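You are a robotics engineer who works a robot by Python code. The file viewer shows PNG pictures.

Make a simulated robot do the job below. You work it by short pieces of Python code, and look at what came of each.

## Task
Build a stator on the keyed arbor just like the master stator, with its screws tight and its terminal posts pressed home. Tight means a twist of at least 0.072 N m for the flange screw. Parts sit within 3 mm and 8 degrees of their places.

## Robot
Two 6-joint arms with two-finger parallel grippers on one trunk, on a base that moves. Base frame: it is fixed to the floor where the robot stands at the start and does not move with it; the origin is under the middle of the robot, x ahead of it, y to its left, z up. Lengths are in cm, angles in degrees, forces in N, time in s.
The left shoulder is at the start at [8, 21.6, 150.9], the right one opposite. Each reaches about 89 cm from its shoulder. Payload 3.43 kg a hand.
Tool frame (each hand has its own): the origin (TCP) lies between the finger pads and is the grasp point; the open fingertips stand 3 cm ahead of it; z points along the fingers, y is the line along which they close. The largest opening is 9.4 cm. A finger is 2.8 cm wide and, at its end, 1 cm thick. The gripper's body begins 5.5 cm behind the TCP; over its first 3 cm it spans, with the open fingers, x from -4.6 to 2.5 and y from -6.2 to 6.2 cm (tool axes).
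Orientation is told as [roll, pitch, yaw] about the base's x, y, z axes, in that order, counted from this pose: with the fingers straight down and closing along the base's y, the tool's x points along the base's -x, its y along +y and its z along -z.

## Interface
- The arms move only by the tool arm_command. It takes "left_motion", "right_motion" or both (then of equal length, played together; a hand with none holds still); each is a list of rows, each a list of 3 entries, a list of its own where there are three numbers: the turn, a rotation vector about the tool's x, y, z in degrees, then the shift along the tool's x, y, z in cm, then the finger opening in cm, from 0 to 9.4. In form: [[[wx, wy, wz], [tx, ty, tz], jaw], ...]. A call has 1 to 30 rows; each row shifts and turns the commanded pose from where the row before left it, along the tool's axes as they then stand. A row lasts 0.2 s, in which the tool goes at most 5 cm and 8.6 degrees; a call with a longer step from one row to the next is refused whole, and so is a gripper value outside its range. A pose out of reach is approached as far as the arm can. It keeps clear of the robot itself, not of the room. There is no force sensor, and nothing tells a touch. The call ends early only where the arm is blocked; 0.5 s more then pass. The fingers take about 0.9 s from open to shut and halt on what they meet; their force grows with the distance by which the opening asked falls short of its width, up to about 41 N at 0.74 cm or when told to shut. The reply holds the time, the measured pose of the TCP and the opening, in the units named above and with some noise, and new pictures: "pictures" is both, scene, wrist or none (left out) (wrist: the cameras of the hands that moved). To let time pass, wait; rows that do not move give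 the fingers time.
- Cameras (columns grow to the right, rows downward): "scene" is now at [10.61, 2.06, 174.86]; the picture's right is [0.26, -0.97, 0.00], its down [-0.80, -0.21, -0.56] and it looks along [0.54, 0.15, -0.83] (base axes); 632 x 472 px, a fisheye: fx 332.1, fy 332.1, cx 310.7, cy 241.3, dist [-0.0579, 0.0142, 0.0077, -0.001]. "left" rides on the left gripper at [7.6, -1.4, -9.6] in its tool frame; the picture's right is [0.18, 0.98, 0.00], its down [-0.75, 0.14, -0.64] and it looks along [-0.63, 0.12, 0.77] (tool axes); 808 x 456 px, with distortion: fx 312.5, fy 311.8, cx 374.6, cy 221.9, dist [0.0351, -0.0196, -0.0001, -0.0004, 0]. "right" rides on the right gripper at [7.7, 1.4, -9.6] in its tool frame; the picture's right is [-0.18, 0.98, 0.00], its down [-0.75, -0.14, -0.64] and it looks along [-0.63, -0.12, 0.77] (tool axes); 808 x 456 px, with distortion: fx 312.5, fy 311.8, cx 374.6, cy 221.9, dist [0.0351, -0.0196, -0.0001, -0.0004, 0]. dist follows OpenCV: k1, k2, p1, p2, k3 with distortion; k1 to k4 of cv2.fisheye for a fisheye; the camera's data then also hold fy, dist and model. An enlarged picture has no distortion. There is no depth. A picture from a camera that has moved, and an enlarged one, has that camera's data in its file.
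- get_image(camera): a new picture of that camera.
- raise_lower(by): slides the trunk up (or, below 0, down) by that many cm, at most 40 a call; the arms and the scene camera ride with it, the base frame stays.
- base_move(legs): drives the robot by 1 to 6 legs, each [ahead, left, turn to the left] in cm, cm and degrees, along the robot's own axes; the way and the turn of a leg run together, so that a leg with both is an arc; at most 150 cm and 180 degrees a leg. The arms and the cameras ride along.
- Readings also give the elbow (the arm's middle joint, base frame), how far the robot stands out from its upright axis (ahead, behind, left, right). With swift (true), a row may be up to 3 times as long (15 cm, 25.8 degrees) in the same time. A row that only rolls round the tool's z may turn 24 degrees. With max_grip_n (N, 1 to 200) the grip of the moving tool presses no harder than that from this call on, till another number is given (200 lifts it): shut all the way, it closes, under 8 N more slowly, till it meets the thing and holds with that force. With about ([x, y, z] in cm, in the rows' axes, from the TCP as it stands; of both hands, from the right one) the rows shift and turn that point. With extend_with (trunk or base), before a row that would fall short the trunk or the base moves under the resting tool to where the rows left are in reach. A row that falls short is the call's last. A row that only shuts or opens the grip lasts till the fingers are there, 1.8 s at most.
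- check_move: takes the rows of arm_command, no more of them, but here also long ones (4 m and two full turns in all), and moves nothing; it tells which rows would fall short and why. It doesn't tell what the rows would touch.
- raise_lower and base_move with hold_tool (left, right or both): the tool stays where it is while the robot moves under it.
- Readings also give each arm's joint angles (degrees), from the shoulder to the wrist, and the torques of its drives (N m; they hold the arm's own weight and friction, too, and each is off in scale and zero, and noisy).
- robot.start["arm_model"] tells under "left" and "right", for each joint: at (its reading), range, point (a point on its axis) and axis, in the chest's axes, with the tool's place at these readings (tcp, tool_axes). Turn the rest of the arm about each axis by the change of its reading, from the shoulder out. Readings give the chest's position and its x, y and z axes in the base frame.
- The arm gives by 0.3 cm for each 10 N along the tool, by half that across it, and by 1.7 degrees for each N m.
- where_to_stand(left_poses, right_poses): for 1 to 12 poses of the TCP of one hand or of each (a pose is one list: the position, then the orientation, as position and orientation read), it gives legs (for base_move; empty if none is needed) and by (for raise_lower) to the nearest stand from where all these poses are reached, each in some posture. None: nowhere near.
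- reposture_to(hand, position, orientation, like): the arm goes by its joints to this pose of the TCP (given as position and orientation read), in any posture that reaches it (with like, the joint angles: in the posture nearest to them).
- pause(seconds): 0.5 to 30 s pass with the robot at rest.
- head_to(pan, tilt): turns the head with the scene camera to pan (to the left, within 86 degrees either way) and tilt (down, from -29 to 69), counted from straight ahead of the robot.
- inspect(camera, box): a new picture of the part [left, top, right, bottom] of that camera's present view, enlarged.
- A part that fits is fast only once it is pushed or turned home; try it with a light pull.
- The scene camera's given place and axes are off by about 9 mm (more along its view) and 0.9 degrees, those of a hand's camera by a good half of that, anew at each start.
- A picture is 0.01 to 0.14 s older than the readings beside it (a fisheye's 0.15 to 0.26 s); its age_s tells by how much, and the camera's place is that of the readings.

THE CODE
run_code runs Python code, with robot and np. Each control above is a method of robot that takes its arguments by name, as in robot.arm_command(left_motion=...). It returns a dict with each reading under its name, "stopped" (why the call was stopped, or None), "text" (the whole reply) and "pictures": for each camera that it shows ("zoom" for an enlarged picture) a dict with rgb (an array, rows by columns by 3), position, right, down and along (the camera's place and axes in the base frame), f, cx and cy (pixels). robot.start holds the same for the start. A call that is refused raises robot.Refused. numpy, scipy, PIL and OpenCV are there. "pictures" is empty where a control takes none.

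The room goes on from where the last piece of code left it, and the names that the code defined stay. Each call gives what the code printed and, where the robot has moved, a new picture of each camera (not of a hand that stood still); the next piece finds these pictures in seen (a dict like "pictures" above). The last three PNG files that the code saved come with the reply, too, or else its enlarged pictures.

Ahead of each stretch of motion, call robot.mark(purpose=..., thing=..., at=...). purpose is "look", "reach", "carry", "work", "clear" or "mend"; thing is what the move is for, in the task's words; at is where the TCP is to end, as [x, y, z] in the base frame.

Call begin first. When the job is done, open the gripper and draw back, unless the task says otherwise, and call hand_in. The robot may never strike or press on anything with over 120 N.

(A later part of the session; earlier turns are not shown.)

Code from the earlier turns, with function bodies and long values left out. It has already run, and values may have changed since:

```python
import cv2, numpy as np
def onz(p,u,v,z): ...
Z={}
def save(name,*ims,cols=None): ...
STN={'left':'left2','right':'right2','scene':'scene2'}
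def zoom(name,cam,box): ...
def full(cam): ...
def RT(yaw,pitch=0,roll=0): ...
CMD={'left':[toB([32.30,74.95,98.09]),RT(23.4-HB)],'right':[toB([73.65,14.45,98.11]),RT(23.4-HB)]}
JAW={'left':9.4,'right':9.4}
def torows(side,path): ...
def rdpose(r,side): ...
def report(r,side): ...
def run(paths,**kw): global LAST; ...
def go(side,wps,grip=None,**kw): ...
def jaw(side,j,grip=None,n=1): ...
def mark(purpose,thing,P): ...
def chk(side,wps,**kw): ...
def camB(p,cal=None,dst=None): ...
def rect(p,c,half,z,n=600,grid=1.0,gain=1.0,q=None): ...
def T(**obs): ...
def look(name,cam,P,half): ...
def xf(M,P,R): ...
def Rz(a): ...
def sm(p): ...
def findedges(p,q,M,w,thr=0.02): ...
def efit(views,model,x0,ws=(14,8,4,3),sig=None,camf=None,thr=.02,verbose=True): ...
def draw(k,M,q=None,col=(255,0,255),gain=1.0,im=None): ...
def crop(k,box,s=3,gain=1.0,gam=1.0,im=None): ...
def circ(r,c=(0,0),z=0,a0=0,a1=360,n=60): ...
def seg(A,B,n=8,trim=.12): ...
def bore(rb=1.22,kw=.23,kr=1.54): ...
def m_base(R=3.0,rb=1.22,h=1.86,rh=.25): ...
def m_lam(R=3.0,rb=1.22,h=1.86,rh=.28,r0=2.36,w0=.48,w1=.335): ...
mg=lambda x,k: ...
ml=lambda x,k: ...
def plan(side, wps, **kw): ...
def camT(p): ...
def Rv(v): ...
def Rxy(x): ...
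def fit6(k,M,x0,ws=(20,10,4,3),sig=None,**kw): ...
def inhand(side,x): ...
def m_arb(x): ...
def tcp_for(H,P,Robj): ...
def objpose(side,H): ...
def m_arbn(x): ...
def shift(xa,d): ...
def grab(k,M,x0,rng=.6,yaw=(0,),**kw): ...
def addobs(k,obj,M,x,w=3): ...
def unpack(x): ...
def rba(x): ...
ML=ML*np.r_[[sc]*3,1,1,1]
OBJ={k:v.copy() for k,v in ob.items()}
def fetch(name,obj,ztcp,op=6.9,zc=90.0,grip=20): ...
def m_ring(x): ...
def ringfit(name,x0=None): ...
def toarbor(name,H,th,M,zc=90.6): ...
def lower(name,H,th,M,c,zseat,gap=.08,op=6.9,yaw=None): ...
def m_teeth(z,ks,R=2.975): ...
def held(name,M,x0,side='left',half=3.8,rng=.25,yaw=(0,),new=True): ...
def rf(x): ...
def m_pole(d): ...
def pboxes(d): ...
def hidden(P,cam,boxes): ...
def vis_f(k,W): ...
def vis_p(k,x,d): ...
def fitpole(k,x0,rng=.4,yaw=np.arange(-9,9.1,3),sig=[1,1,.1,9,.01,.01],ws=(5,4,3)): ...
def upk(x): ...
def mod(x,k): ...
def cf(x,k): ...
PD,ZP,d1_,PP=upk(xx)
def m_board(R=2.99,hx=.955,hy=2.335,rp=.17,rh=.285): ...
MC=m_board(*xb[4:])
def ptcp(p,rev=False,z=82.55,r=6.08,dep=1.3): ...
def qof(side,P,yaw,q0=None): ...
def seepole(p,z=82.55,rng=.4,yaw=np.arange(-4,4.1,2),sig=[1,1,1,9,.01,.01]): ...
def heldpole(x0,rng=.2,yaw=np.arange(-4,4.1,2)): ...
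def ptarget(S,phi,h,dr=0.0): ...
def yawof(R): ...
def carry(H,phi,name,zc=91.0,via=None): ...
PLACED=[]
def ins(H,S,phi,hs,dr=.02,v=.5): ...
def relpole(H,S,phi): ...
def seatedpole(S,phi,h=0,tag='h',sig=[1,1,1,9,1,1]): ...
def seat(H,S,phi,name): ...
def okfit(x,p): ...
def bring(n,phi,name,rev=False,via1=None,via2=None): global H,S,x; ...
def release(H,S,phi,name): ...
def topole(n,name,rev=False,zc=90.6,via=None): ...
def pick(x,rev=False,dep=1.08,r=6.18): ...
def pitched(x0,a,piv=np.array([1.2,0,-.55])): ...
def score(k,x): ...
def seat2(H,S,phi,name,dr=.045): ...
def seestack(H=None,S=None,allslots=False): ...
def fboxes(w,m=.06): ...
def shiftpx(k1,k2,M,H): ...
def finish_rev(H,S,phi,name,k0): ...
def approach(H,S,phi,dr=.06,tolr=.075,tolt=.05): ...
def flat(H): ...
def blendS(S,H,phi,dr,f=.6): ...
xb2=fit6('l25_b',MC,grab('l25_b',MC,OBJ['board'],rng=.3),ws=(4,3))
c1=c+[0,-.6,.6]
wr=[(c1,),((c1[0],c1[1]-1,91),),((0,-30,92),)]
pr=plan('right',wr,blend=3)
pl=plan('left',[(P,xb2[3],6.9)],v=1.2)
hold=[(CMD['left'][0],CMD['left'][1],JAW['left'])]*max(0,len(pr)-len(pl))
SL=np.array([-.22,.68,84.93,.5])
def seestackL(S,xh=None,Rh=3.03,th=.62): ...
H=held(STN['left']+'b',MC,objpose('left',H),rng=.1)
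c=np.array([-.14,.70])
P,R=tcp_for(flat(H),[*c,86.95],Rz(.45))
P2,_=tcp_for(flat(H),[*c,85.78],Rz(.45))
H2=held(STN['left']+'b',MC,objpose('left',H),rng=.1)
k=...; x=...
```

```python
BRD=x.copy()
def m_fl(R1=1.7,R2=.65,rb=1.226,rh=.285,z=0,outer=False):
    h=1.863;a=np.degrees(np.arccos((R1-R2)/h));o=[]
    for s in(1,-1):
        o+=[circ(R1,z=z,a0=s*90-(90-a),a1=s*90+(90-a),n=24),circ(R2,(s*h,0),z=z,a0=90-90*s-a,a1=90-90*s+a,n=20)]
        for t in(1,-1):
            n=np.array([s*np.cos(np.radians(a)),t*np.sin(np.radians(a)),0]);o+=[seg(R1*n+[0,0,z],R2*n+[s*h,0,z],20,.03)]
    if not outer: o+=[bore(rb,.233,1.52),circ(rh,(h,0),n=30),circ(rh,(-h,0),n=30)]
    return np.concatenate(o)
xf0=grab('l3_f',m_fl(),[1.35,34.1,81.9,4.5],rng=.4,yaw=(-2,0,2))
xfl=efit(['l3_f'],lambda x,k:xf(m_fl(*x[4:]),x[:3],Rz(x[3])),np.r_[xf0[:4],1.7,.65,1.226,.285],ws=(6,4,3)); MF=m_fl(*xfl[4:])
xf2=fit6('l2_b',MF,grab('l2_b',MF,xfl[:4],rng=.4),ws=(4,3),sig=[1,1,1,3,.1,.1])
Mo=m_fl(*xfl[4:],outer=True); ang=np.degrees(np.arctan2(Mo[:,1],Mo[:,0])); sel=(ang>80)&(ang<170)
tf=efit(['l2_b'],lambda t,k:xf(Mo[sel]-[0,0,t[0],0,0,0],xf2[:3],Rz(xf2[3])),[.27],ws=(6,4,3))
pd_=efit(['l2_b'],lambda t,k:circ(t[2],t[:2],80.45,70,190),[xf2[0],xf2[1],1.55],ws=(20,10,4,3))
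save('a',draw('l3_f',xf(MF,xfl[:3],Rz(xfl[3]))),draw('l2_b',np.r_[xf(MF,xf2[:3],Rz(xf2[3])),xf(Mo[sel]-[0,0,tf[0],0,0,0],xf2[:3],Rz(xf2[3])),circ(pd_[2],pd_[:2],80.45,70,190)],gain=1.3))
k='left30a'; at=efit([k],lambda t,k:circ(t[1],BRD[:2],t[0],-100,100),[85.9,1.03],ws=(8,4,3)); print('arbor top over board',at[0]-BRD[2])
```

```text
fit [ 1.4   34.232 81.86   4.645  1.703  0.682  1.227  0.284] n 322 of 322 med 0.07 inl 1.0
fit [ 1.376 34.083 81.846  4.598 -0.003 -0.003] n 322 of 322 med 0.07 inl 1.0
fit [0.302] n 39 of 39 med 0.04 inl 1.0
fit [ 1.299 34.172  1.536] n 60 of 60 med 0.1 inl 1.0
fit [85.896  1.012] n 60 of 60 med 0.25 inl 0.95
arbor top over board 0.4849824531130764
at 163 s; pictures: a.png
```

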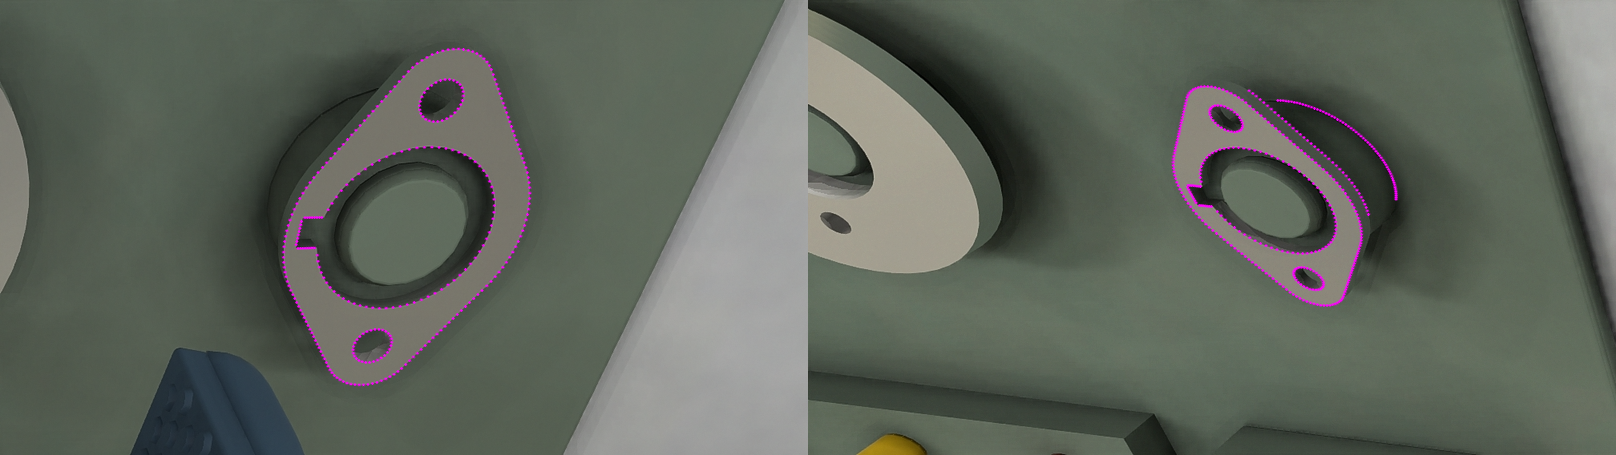

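```python
o=np.array([1.42,34.2,81.92,4.62]); c=CMD['left'][0]; P=np.r_[o[:2],84.62]
mark('reach','flange',P)
go('left',[((c[0],c[1],90.3),),((P[0],P[1],89),o[3],4.3),(P+[0,0,.9],o[3])],blend=3)
k=STN['left']+'b'; look(k,'left',o[:3],3.0); x=fit6(k,MF,grab(k,MF,o,rng=.35),ws=(4,3),sig=[1,1,1,3,1,1])
zoom('scr_a','left',[300,200,460,290])
P=np.r_[x[:2],x[2]-.31+3]
go('left',[(P,x[3])],v=.6)
jaw('left',0,grip=20)
H=held(STN['left']+'b',MF,x,half=3,yaw=np.arange(-8,8.1,1))
```

```text
left left31 t 165.8 cmd [ 1.42 34.2  85.52] err [ 0.26 -0.13 -0.33] [ 0.1  0.2 -0.1] w 4.35 q [30.3, 9.0, 0.0, 80.6, -0.1, -89.6, -25.6] tq [0.21, 10.62, -0.52, 6.38, -0.1, -0.03, 0.1] chest 144.88  
fit [ 1.305 34.309 82.235  4.801 -0.245 -0.108] n 316 of 322 med 0.1 inl 0.94
left left32 t 166.6 cmd [ 1.31 34.31 84.93] err [ 0.09  0.02 -0.31] [0.1 0.1 0.1] w 4.35 q [30.6, 9.0, 0.0, 79.6, -0.2, -88.6, -25.3] tq [-0.9, 9.57, 0.21, 6.47, -0.01, -0.02, 0.12] chest 144.88  
left left33 t 167.8 cmd [ 1.31 34.31 84.93] err [-0.09 -0.15 -0.22] [0.1 0.1 0.2] w 3.35 q [30.7, 9.0, 0.0, 79.6, -0.2, -88.6, -25.4] tq [-0.1, 10.53, -0.07, 6.03, 0.05, -0.12, 0.09] chest 144.88  
fit [ 1.311 34.312 82.188  4.455 -0.416 -0.193] n 294 of 322 med 0.12 inl 0.91
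in hand [-0.006  0.003  2.737] [-0.431 -0.159 -0.346]
at 168 s; pictures: scene, left, 348_zoom.png, 349_zoom.png, 352_zoom.png
```

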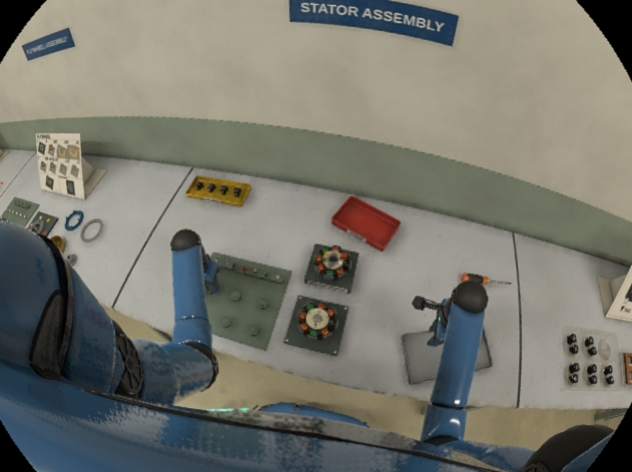

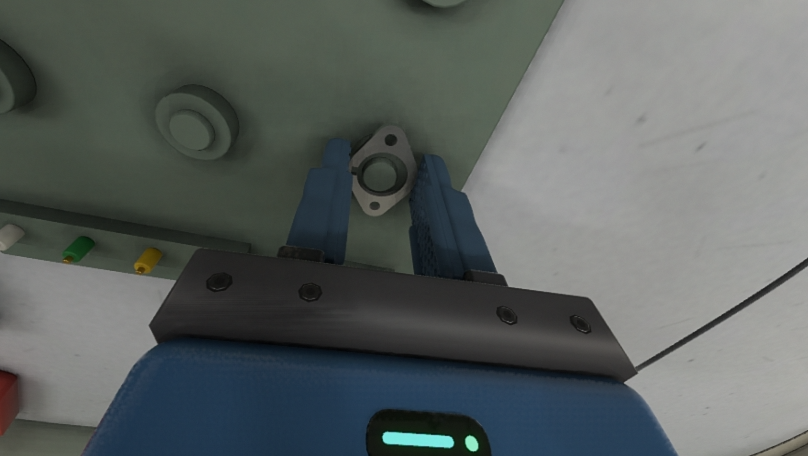

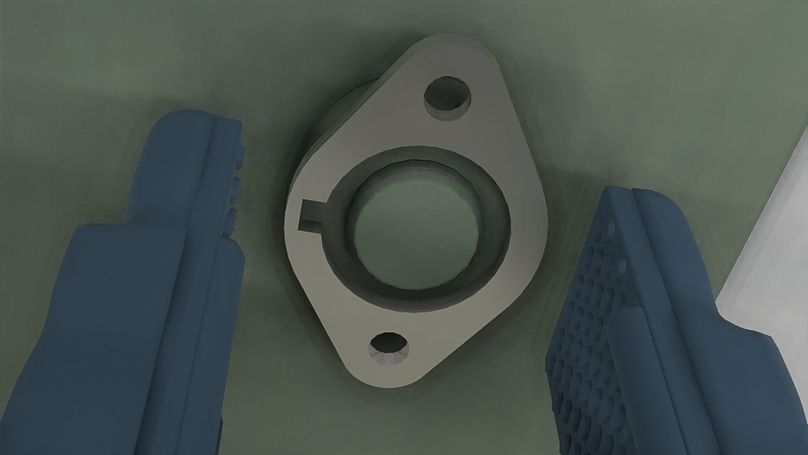

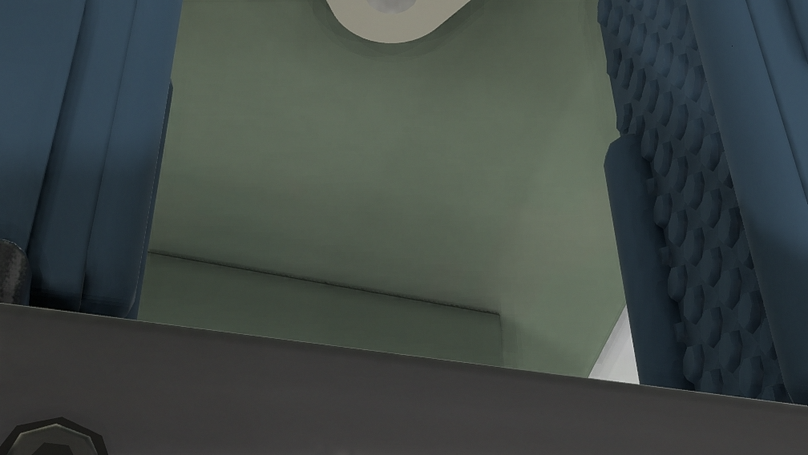

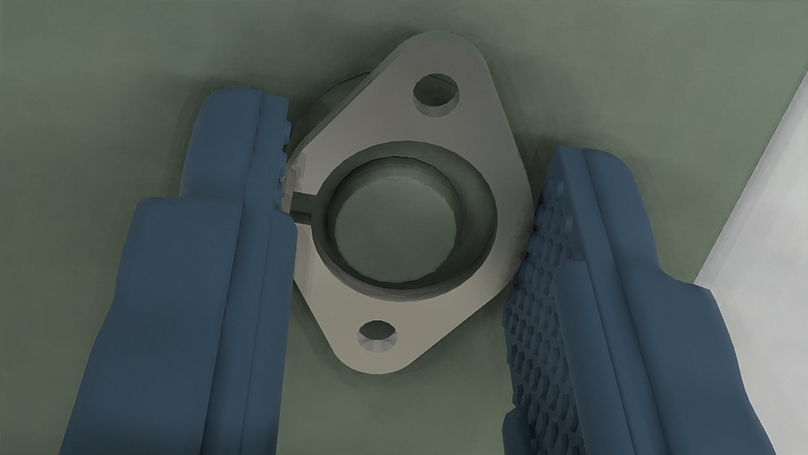

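```python
BRD=np.array([-.18,.70,85.45,0.0])
P,R=tcp_for(flat(H),[*BRD[:2],86.7],Rz(0.1)); c=CMD['left'][0]
mark('carry','flange onto the keyed arbor',P-[0,0,.9])
go('left',[((c[0],c[1],90.6),),((P[0],P[1]+1,90.6),R),(P,R)],blend=3)
def inpoly(Q,Mo):
    pts=cv2.convexHull(Mo[:,:2].astype(np.float32)); return np.array([cv2.pointPolygonTest(pts,(float(a),float(b)),True)>-.05 for a,b in Q[:,:2]])
MFO=m_fl(*xfl[4:],outer=True)
def seeboard(B,xfl_=None,extra=[],tag='s',half=3.6):
    k=STN['left']+tag; look(k,'left',B[:3],half); q=camB(Z[k]); W=xf(MC,B[:3],Rz(B[3])); o=q['position']
    m=vis_f(k,W)&(np.linalg.norm(MC[:,:2],axis=1)>1.58)&~hidden(W[:,:3],o,extra+[(np.r_[B[:2]-1.05,B[2]-1],np.r_[B[:2]+1.05,B[2]+.5])])
    if xfl_ is not None:
        for z in(xfl_[2],xfl_[2]-.3):
            Q=W[:,:3]+(o-W[:,:3])*((z-W[:,2])/(o[2]-W[:,2]))[:,None]; m&=~inpoly(Q,xf(MFO,xfl_[:3],Rz(xfl_[3])))
    M=MC[m]; x=fit6(k,M,grab(k,M,B,rng=.3),ws=(4,3,2.5),sig=[1,1,1,3,.2,.2]); save('s',draw(k,xf(M,x[:3],Rxy(x)),gain=1.2)); return x
H=held(STN['left']+'b',MF,objpose('left',H),half=3,rng=.1); B=seeboard(BRD,objpose('left',H)); print(objpose('left',H)-B)
```

```text
left left34 t 170.7 cmd [-0.19  0.7  89.44] err [ 0.12 -0.18 -0.05] [-0.1 -0.2  0.2] w 3.34 q [-20.6, 0.7, 0.0, 98.0, 0.0, -98.5, 21.5] tq [-0.03, 7.39, 0.17, 5.86, 0.16, 0.01, 0.09] chest 144.88  
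fit [-0.165  0.702 86.686  0.127 -0.36  -0.188] n 292 of 322 med 0.11 inl 0.93
in hand [-0.021  0.005  2.752] [-0.361 -0.186 -0.319]
fit [-0.238  0.817 85.579  0.052  0.006  0.043] n 87 of 91 med 0.11 inl 1.0
[ 0.073 -0.116  1.107  0.075 -0.366 -0.232]
at 171 s; pictures: scene, left, s.png
```

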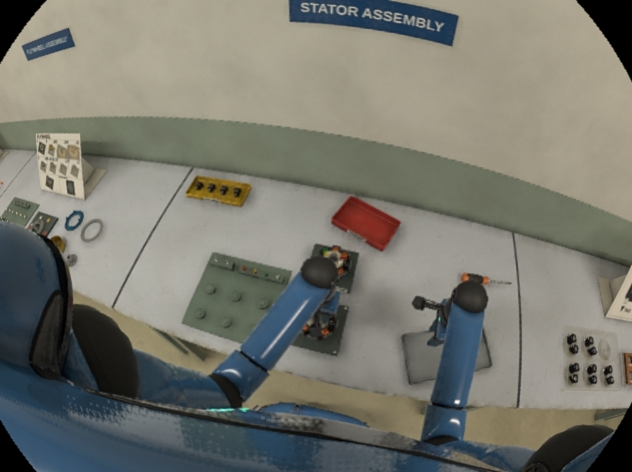

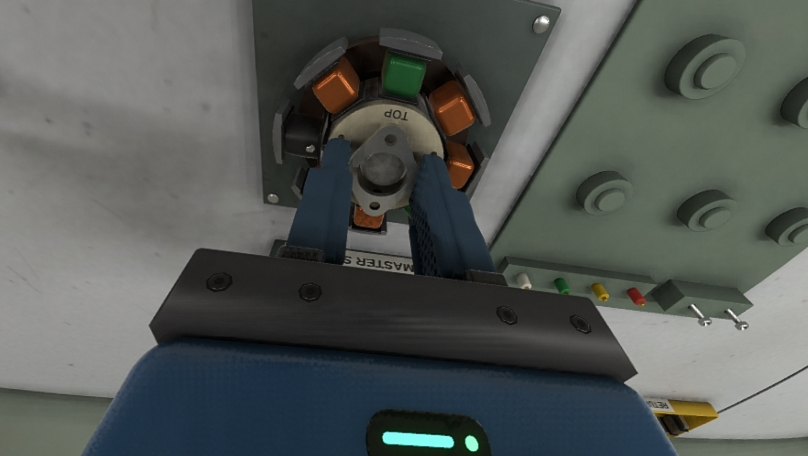

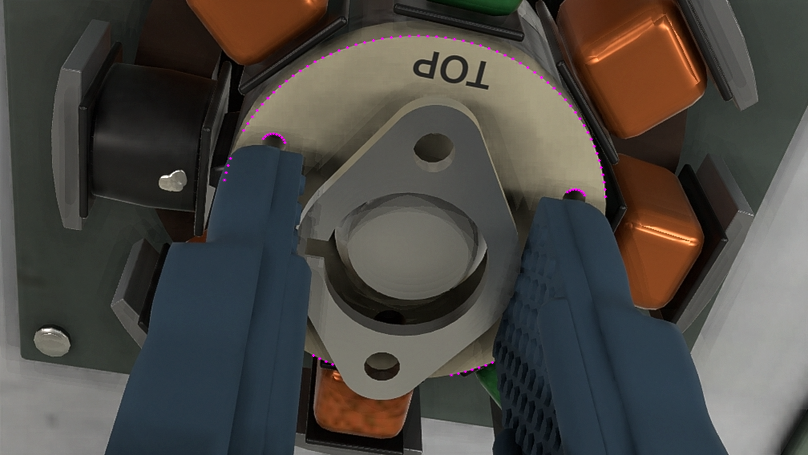

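```python
c=np.array([-.225,.795])
P,R=tcp_for(flat(H),[*c,86.5],Rz(.25)); P2,_=tcp_for(flat(H),[*c,85.91],Rz(.25))
go('left',[(P,R),(P2,R)],v=.3,blend=.05)
H=held(STN['left']+'b',MF,objpose('left',H),half=3,rng=.1); B=seeboard(B,objpose('left',H)); print(objpose('left',H)-B)
```

```text
left left35 t 171.8 cmd [-0.25  0.79 88.66] err [ 0.08 -0.16  0.03] [ 0.  -0.3 -0.1] w 3.34 q [-20.5, 0.5, 0.0, 97.1, 0.0, -97.3, 21.3] tq [0.95, 6.76, -0.47, 4.66, -0.38, -0.39, 0.01] chest 144.88  
fit [-0.228  0.794 85.916  0.253 -0.361 -0.13 ] n 285 of 322 med 0.14 inl 0.94
in hand [-0.017  0.003  2.746] [-0.362 -0.127 -0.315]
fit [-0.224  0.808 85.443  0.052  0.01   0.082] n 79 of 79 med 0.14 inl 0.97
[-0.004 -0.014  0.473  0.201 -0.37  -0.212]
at 172 s; pictures: scene, left, s.png
```

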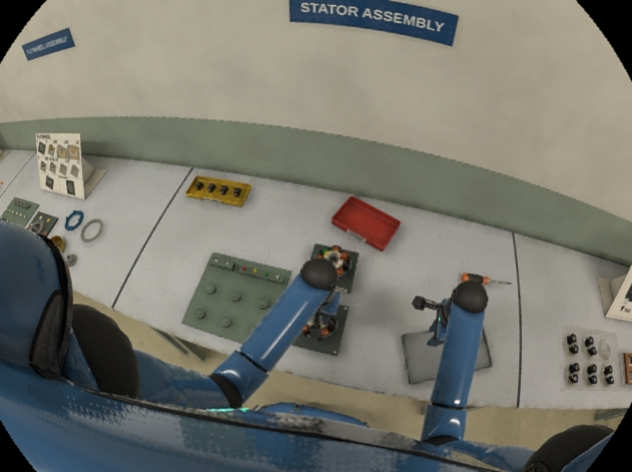

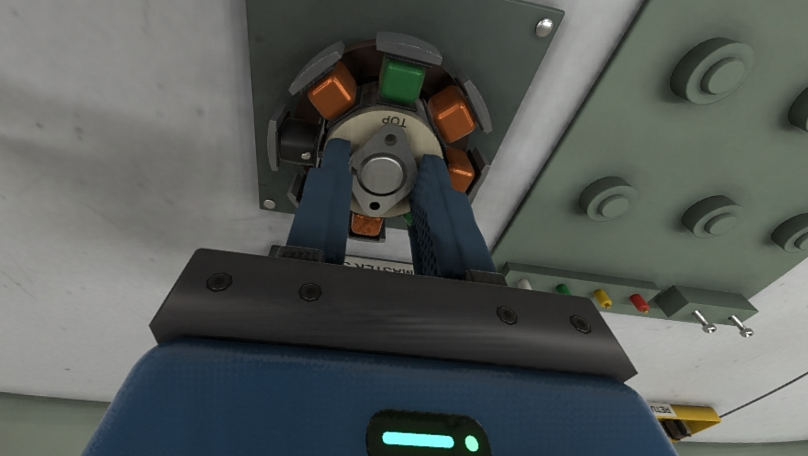

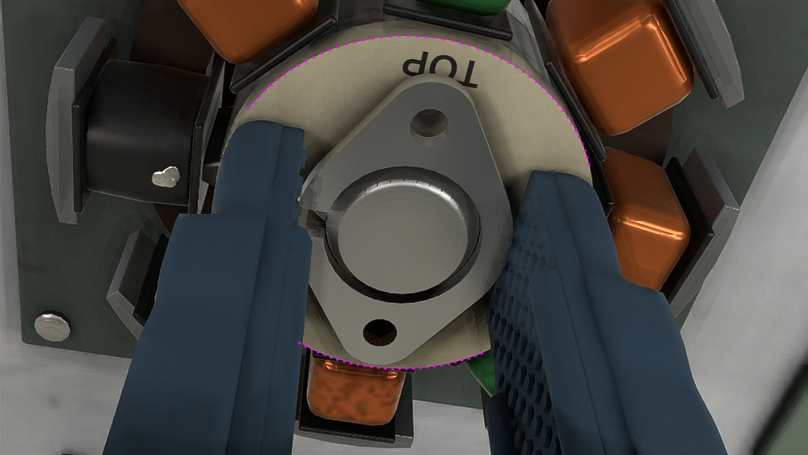

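```python
mark('clear','flange',CMD['left'][0]+[0,0,3]); jaw('left',4.3)
def seeflange(F,tag='f',extra=[],half=3.0):
    k=STN['left']+tag; look(k,'left',F[:3],half); q=camB(Z[k]); W=xf(MF,F[:3],Rz(F[3]))
    m=vis_f(k,W)&~hidden(W[:,:3],q['position'],extra); M=MF[m]
    x=fit6(k,M,grab(k,M,F,rng=.3,yaw=(-1,0,1)),ws=(4,3,2.5),sig=[1,1,1,3,1,1]); save('f',draw(k,xf(M,x[:3],Rxy(x)),gain=1.2)); return x
F=seeflange(np.r_[B[:2],B[2]+.35,.25]); B=seeboard(B,F); print(F-B)
```

```text
left left36 t 172.6 cmd [-0.25  0.79 88.66] err [ 0.1  -0.18  0.02] [ 0.  -0.2  0. ] w 4.32 q [-20.5, 0.7, 0.0, 96.9, 0.0, -97.4, 21.4] tq [-0.04, 6.15, 0.04, 4.18, -0.3, -0.01, 0.06] chest 144.88  
fit [-0.245  0.808 85.784  0.281 -0.131  0.188] n 296 of 322 med 0.13 inl 0.94
fit [-0.24   0.823 85.46  -0.135 -0.01   0.097] n 101 of 105 med 0.13 inl 1.0
[-0.005 -0.015  0.324  0.416 -0.121  0.091]
at 173 s; pictures: scene, left, f.png, s.png
```

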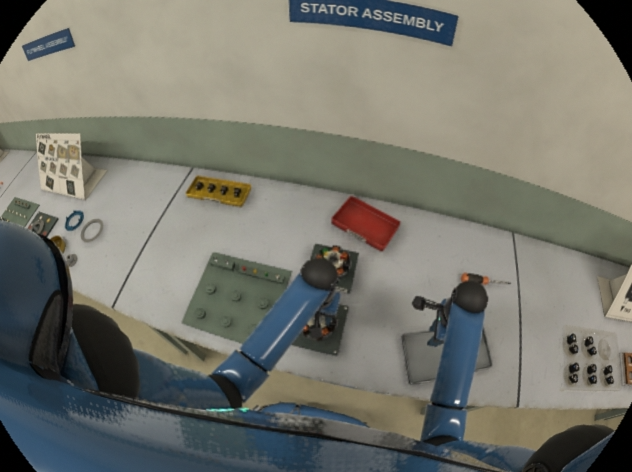

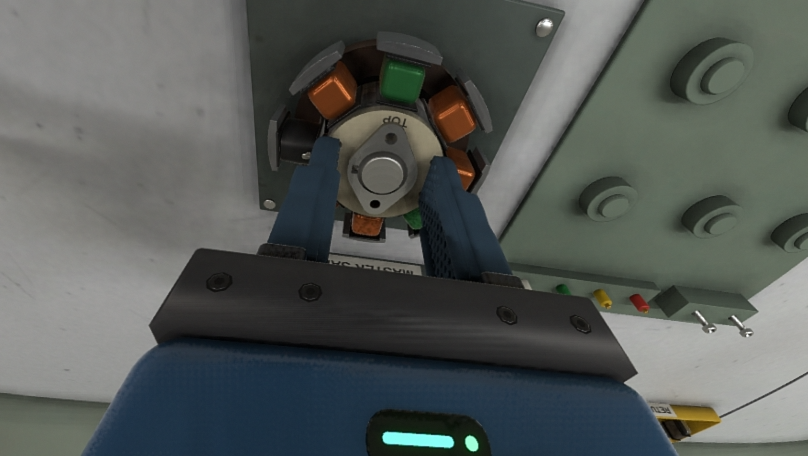

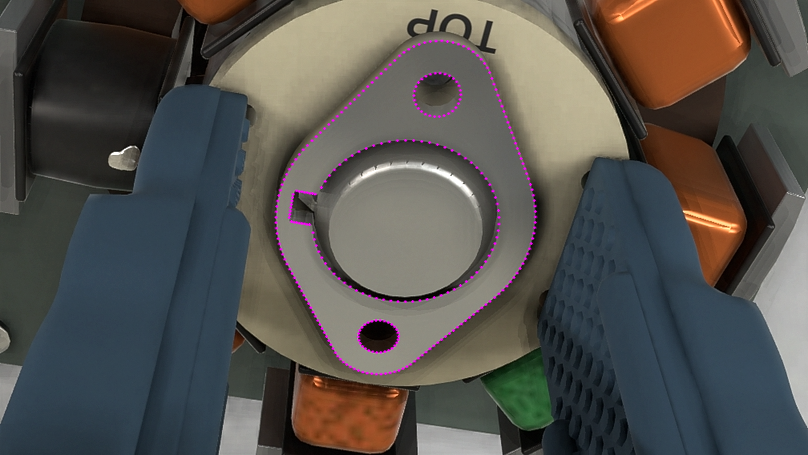

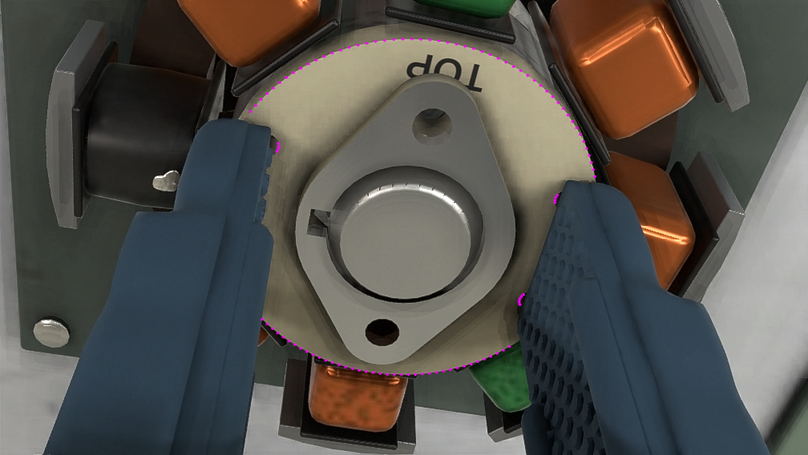

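```python
FLG=F.copy(); BRD=B.copy()
full('right'); zoom('r69_sd','right',[600,170,780,335]); zoom('r69_tip','right',[615,275,705,330]); zoom('s_sd','scene',[452,250,518,310])
save('a',Z['r69_sd']['rgb'],Z['r11_sd']['rgb'],Z['r4_sd']['rgb'],Z['r69_tip']['rgb'],cols=2)
save('b',Z['s_sd']['rgb'],crop('l6_p',(480,190,760,340),4,1.2))
```

```text
at 173 s; pictures: a.png
```

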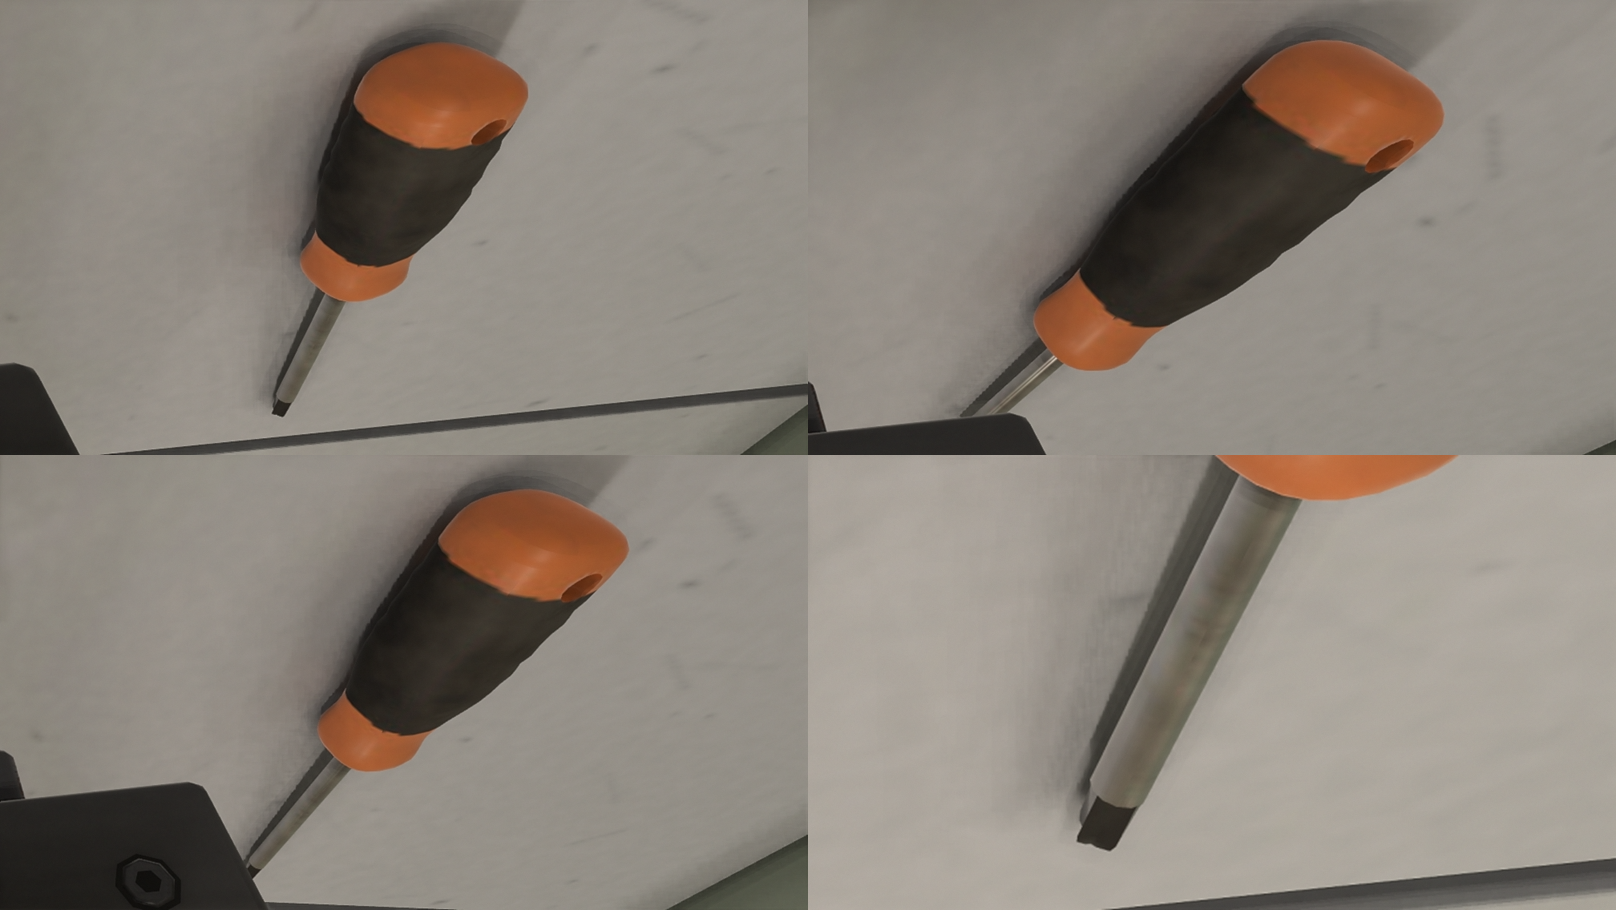

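View /workdir/runs/start0/b.png

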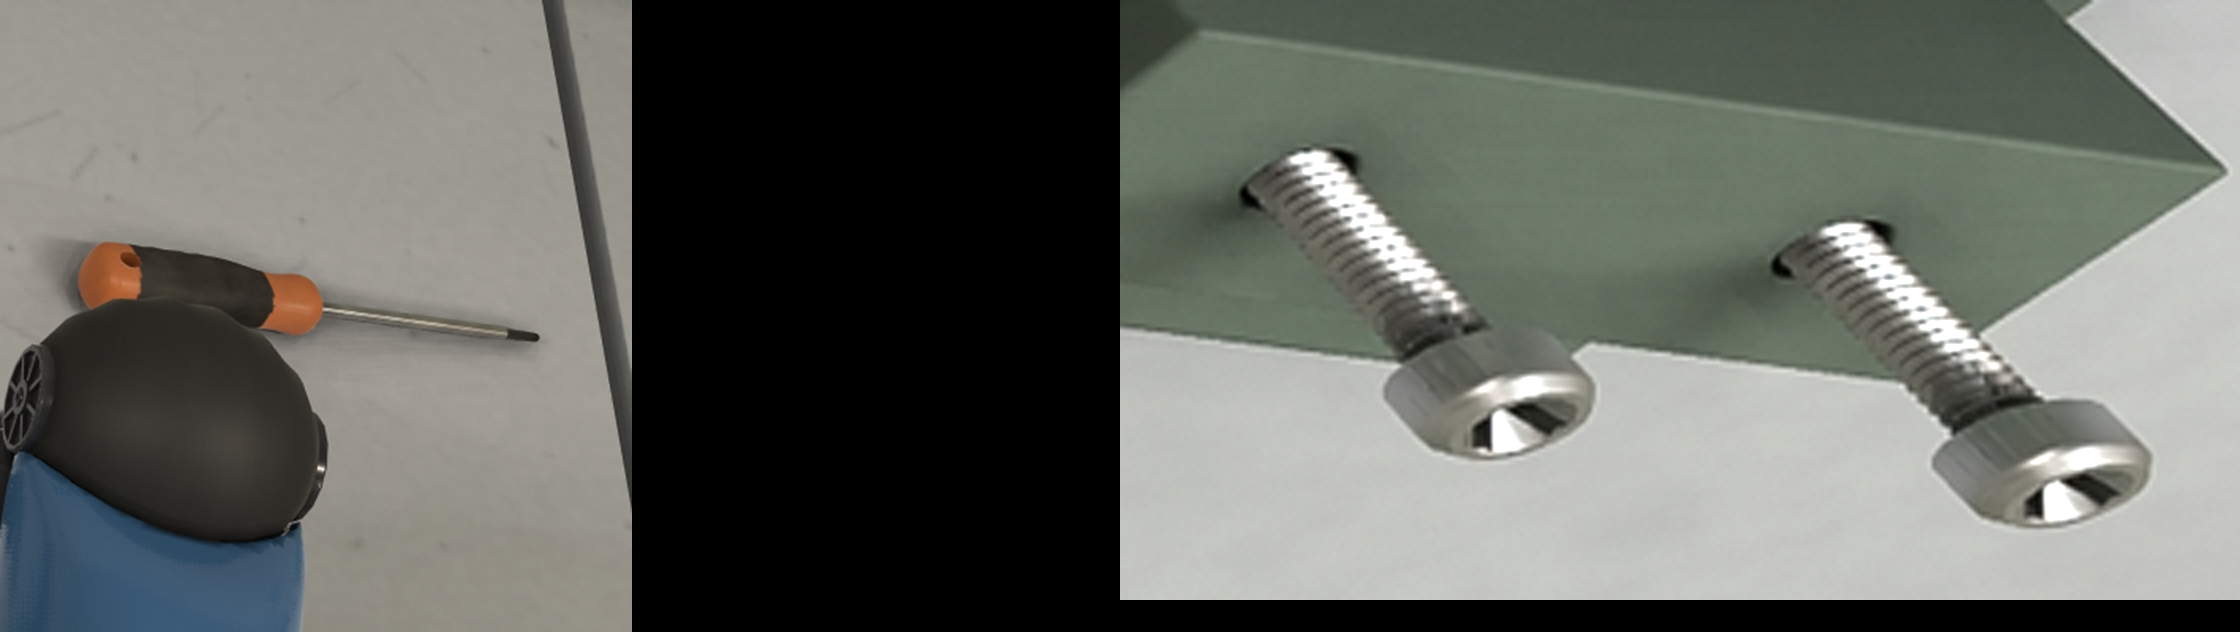

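```python
TIP=3.2
print(T(l6_p=(578,298),l1_c=(505,281)),T(l6_p=(713,315),l1_c=(648,298)), T(l6_p=(524,236),l1_c=(540,245)))
c=CMD['left'][0]; P=np.array([10.5,31.75,88.6])
print(qof('left',P,100),chk('left',[((c[0],c[1],91),),((P[0]-1,P[1]-3,91),90,2.0),(P,100)]))
mark('reach','flange screw',P-[0,0,1.5])
go('left',[((c[0],c[1],91),),((P[0]-1,P[1]-3,91),90,2.0),(P,100)],blend=3,w=8.3)
k=STN['left']+'c'; look(k,'left',(10.5,31.75,83.6),1.5);
```

```text
(array([10.32, 31.77, 84.31]), [0.01, 0.01]) (array([10.3 , 35.75, 84.27]), [0.01, 0.01]) (array([10.29, 31.77, 82.52]), [0.02, 0.02])
(array([ 23.,  21.,   0.,  70.,   0., -91.,  78.]), np.float64(0.0)) every row is in reach
left left37 t 176.0 cmd [10.5  31.75 88.6 ] err [ 0.06 -0.06 -0.15] [-0.3 -0.1  0.1] w 2.02 q [22.8, 20.9, 0.0, 69.7, 0.3, -90.6, 77.6] tq [-0.52, 13.1, -0.2, 7.02, 0.13, 0.02, 0.11] chest 144.88
at 176 s; pictures: scene, left, 372_zoom.png
```

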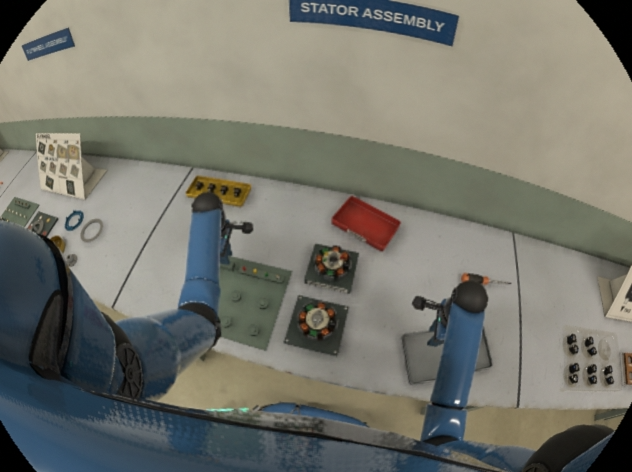

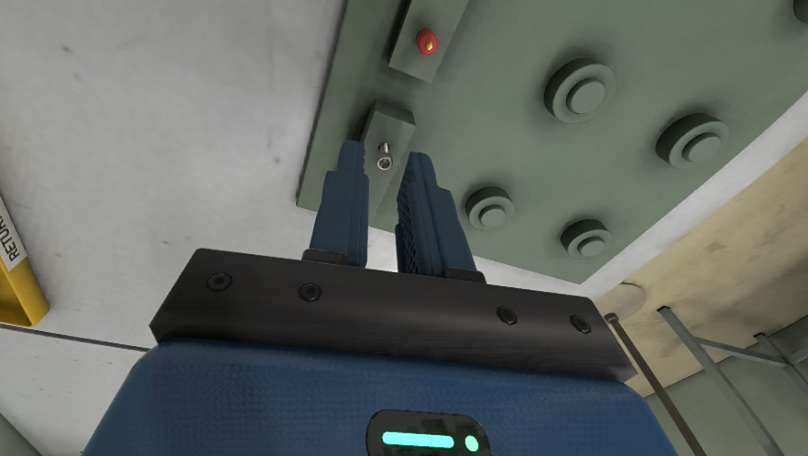

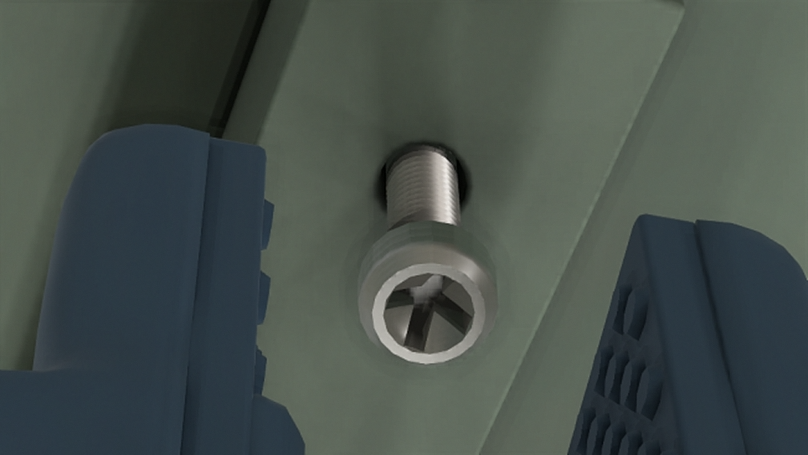

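```python
def sil(P,ax,r,s0,s1,cam,n=12):
    P,ax=np.array(P,float),np.array(ax,float);d=cam-P;d-=ax*(d@ax);L=np.linalg.norm(d);d/=L;e=np.cross(ax,d);o=[]
    for s in(1,-1):
        v=r*(d*r/L+s*e*np.sqrt(1-(r/L)**2));o.append(seg(P+v+ax*s0,P+v+ax*s1,n,.02))
    return np.concatenate(o)
def arc(P,ax,r,s,cam,a0=-70,a1=70,n=24):
    P,ax=np.array(P,float),np.array(ax,float);d=cam-P;d-=ax*(d@ax);d/=np.linalg.norm(d);return xf(circ(r,a0=a0,a1=a1,n=n),P+ax*s,np.array([d,np.cross(ax,d),ax]).T)
SD=dict(ri=.28,ro=.35,R=.435,hh=.36,rs=.23)
def m_screw(x,cam,d,sh=(-1.55,-.95),head=True):
    ax=Rv([x[3],x[4],0])[:,2]
    o=[arc(x[:3],ax,d['ri'],0,cam,0,360,50),arc(x[:3],ax,d['ro'],0,cam,0,360,50)]
    if head: o+=[arc(x[:3],ax,d['R'],-d['hh'],cam,-80,80,30),sil(x[:3],ax,d['R'],-d['hh']+.02,-.14,cam,5)]
    if sh: o+=[sil(x[:3],ax,d['rs'],sh[0],sh[1],cam,16)]
    return np.concatenate(o)
k='left37c'; q=camB(Z[k]); P0=onz(q,423,315,84.4); print(P0,[np.linalg.norm(onz(q,u,v,84.4)-P0) for u,v in((384,312),(373,312),(360,300))],T(left37c=(423,315),l6_p=(578,298)))
ks=list(SD)
xs_=efit([k],lambda x,k:m_screw(np.r_[x[:3],0,0],q['position'],dict(zip(ks,x[3:]))),np.r_[P0,list(SD.values())],ws=(8,5,3,2.5),sig=[1,1,.001,1,1,1,1,1])
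save('a',draw(k,m_screw(np.r_[xs_[:3],0,0],q['position'],dict(zip(ks,xs_[3:])))))
```

```text
[10.316 31.888 84.4  ] [np.float64(0.25161541614905136), np.float64(0.3220013138518263), np.float64(0.41914156273530156)] (array([10.33, 31.9 , 84.28]), [0.06, 0.06])
fit [10.289 31.867 84.4    0.29   0.363  0.452  0.4    0.249] n 158 of 172 med 0.2 inl 0.99
at 176 s; pictures: a.png
```

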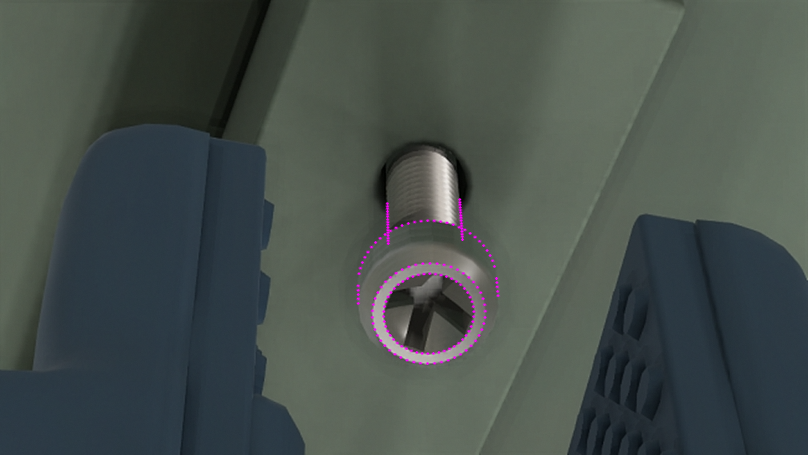

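```python
SD=dict(zip(ks,xs_[3:]*.45/.452))
look('l37_red','left',(10.4,26.15,82.6),1.4)
def seescrew(x0,tag='c',sh=(-1.6,-1.0),tilt=.01,half=1.5,zsig=1,head=True,new=True):
    k=STN['left']+tag
    if new: look(k,'left',np.array(x0[:3])-[0,0,.6 if sh else .2],half)
    q=camB(Z[k]); x0=np.r_[x0,np.zeros(5-len(x0))]
    M0=m_screw(x0,q['position'],SD,sh,head); m=vis_f(k,M0); M=M0[m].copy(); M[:,:3]-=x0[:3]
    g=grab(k,M,np.r_[x0[:3],0],rng=.3); x0[:2]=g[:2]
    x=efit([k],lambda x,k:m_screw(x,q['position'],SD,sh,head)[m],x0,ws=(5,3,2.5),sig=[1,1,zsig,tilt,tilt]); save('c',draw(k,m_screw(x,q['position'],SD,sh,head)[m],gain=1.2)); return x
P=np.array([10.30,31.87,84.40+2.73])
go('left',[(P+[0,0,.7],100),(P,100)],v=.6,blend=.1)
x=seescrew([10.3,31.87,84.4],zsig=.1); P_,R_=CMD['left']; print('in tool',R_.T@(x[:3]-P_))
```

```text
left left38 t 177.3 cmd [10.3  31.87 87.13] err [ 0.07 -0.07 -0.14] [-0.2 -0.  -0.1] w 2.02 q [22.9, 20.9, 0.0, 67.0, 0.3, -87.9, 77.3] tq [-0.38, 13.36, -0.06, 6.18, 0.02, 0.03, 0.13] chest 144.88  
fit [10.287 31.899 84.455  0.    -0.   ] n 167 of 172 med 0.18 inl 0.98
in tool [-0.031  0.008  2.675]
at 177 s; pictures: scene, left, c.png
```

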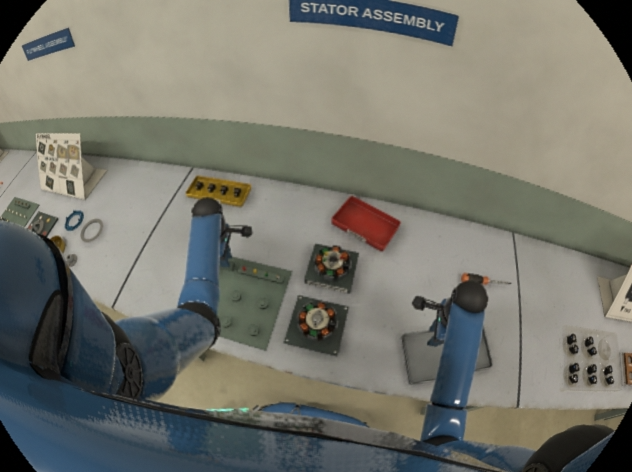

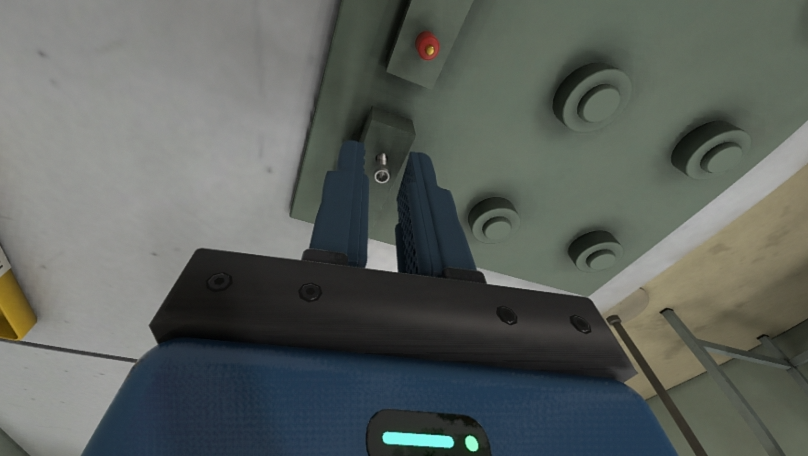

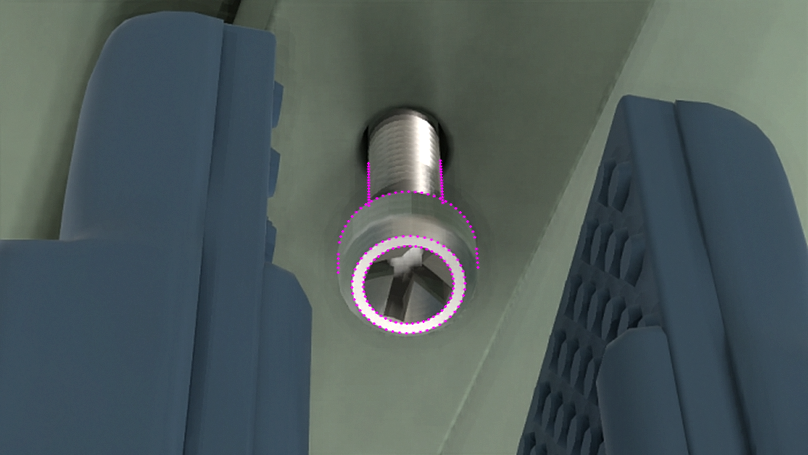

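```python
jaw('left',0,grip=25)
x=seescrew(x,tilt=5,zsig=.1); P_,R_=CMD['left']; hs=R_.T@(x[:3]-P_); print('in tool',hs)
FLG=np.array([-.22,.78,85.78,.28])
def hole(F,s): return F[:3]+Rz(F[3])@[s*1.863,0,0]
def carryscrew(s,hs,yaw=142):
    c=CMD['left'][0].copy(); R=RT(yaw); P=hole(FLG,s)+[0,0,3.9+.75]-R@hs
    mark('carry','flange screw into its hole',P-[0,0,3.6])
    p1=plan('left',[(c+[0,0,2.6],),((c[0],c[1],94),),((P[0]+1,P[1]+2,94),R),(P,R)],blend=2,w=8.3,acc=5)
    run({'left':p1})
if abs(LAST['left_width']-.84)<.08:
    carryscrew(-1,hs)
    P_,R_=CMD['left']; k=STN['left']+'c'; look(k,'left',P_+R_@hs-[0,0,2.2],2.1)
```

```text
left left39 t 178.5 cmd [10.3  31.87 87.13] err [ 0.1  -0.06 -0.15] [-0.2 -0.  -0.1] w 0.82 q [22.8, 21.0, 0.0, 66.9, 0.2, -87.9, 77.3] tq [-0.45, 13.41, -0.05, 6.27, 0.04, -0.04, 0.08] chest 144.88  
fit [10.295 31.906 84.451 -0.099  0.516] n 53 of 59 med 0.15 inl 1.0
in tool [-0.036 -0.001  2.679]
left left40 t 181.8 cmd [-2.06  0.75 93.11] err [ 0.11 -0.09 -0.11] [ 0.3 -0.1  0.1] w 0.82 q [-21.6, -1.3, 0.0, 106.9, -0.3, -105.5, 163.9] tq [-0.11, 8.22, -0.01, 5.87, 0.1, 0.16, 0.0] chest 144.88
at 182 s; pictures: scene, left, c.png
```

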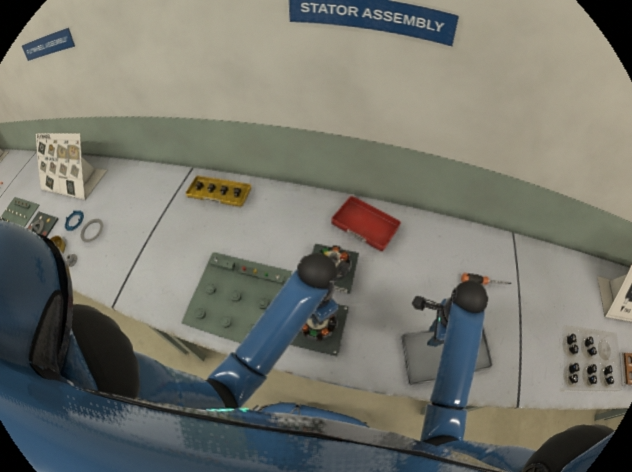

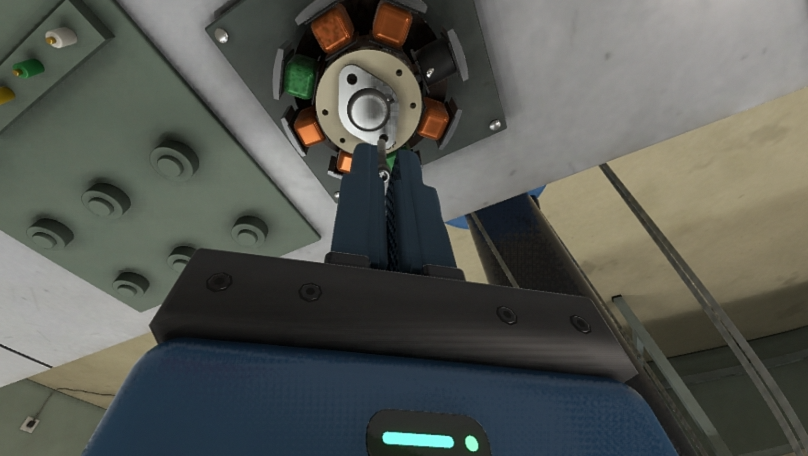

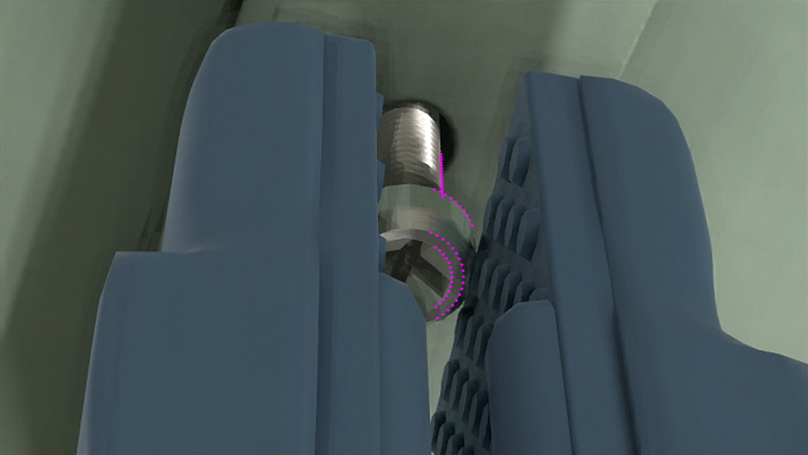

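```python
k='left40c'; zoom('left40t','left',[354,118,414,152]); 
F=seeflange(FLG)
P_,R_=CMD['left']; xh=np.r_[P_+R_@hs,0,0]; q=camB(Z[k]); ax=np.array([0,0,1.])
M=np.r_[m_screw(xh,q['position'],SD,(-3.9,-1.0)),arc(xh[:3],ax,.25,-3.9,q['position'],-90,90)]
save('a',Z[k]['rgb'],draw(k,M),np.clip(Z['left40t']['rgb']*1.5,0,255).astype(np.uint8),draw('left40t',M),cols=2)
```

```text
fit [-0.427  0.685 85.917  0.257 -0.108  0.157] n 293 of 312 med 0.12 inl 0.98
at 182 s; pictures: f.png, a.png
```

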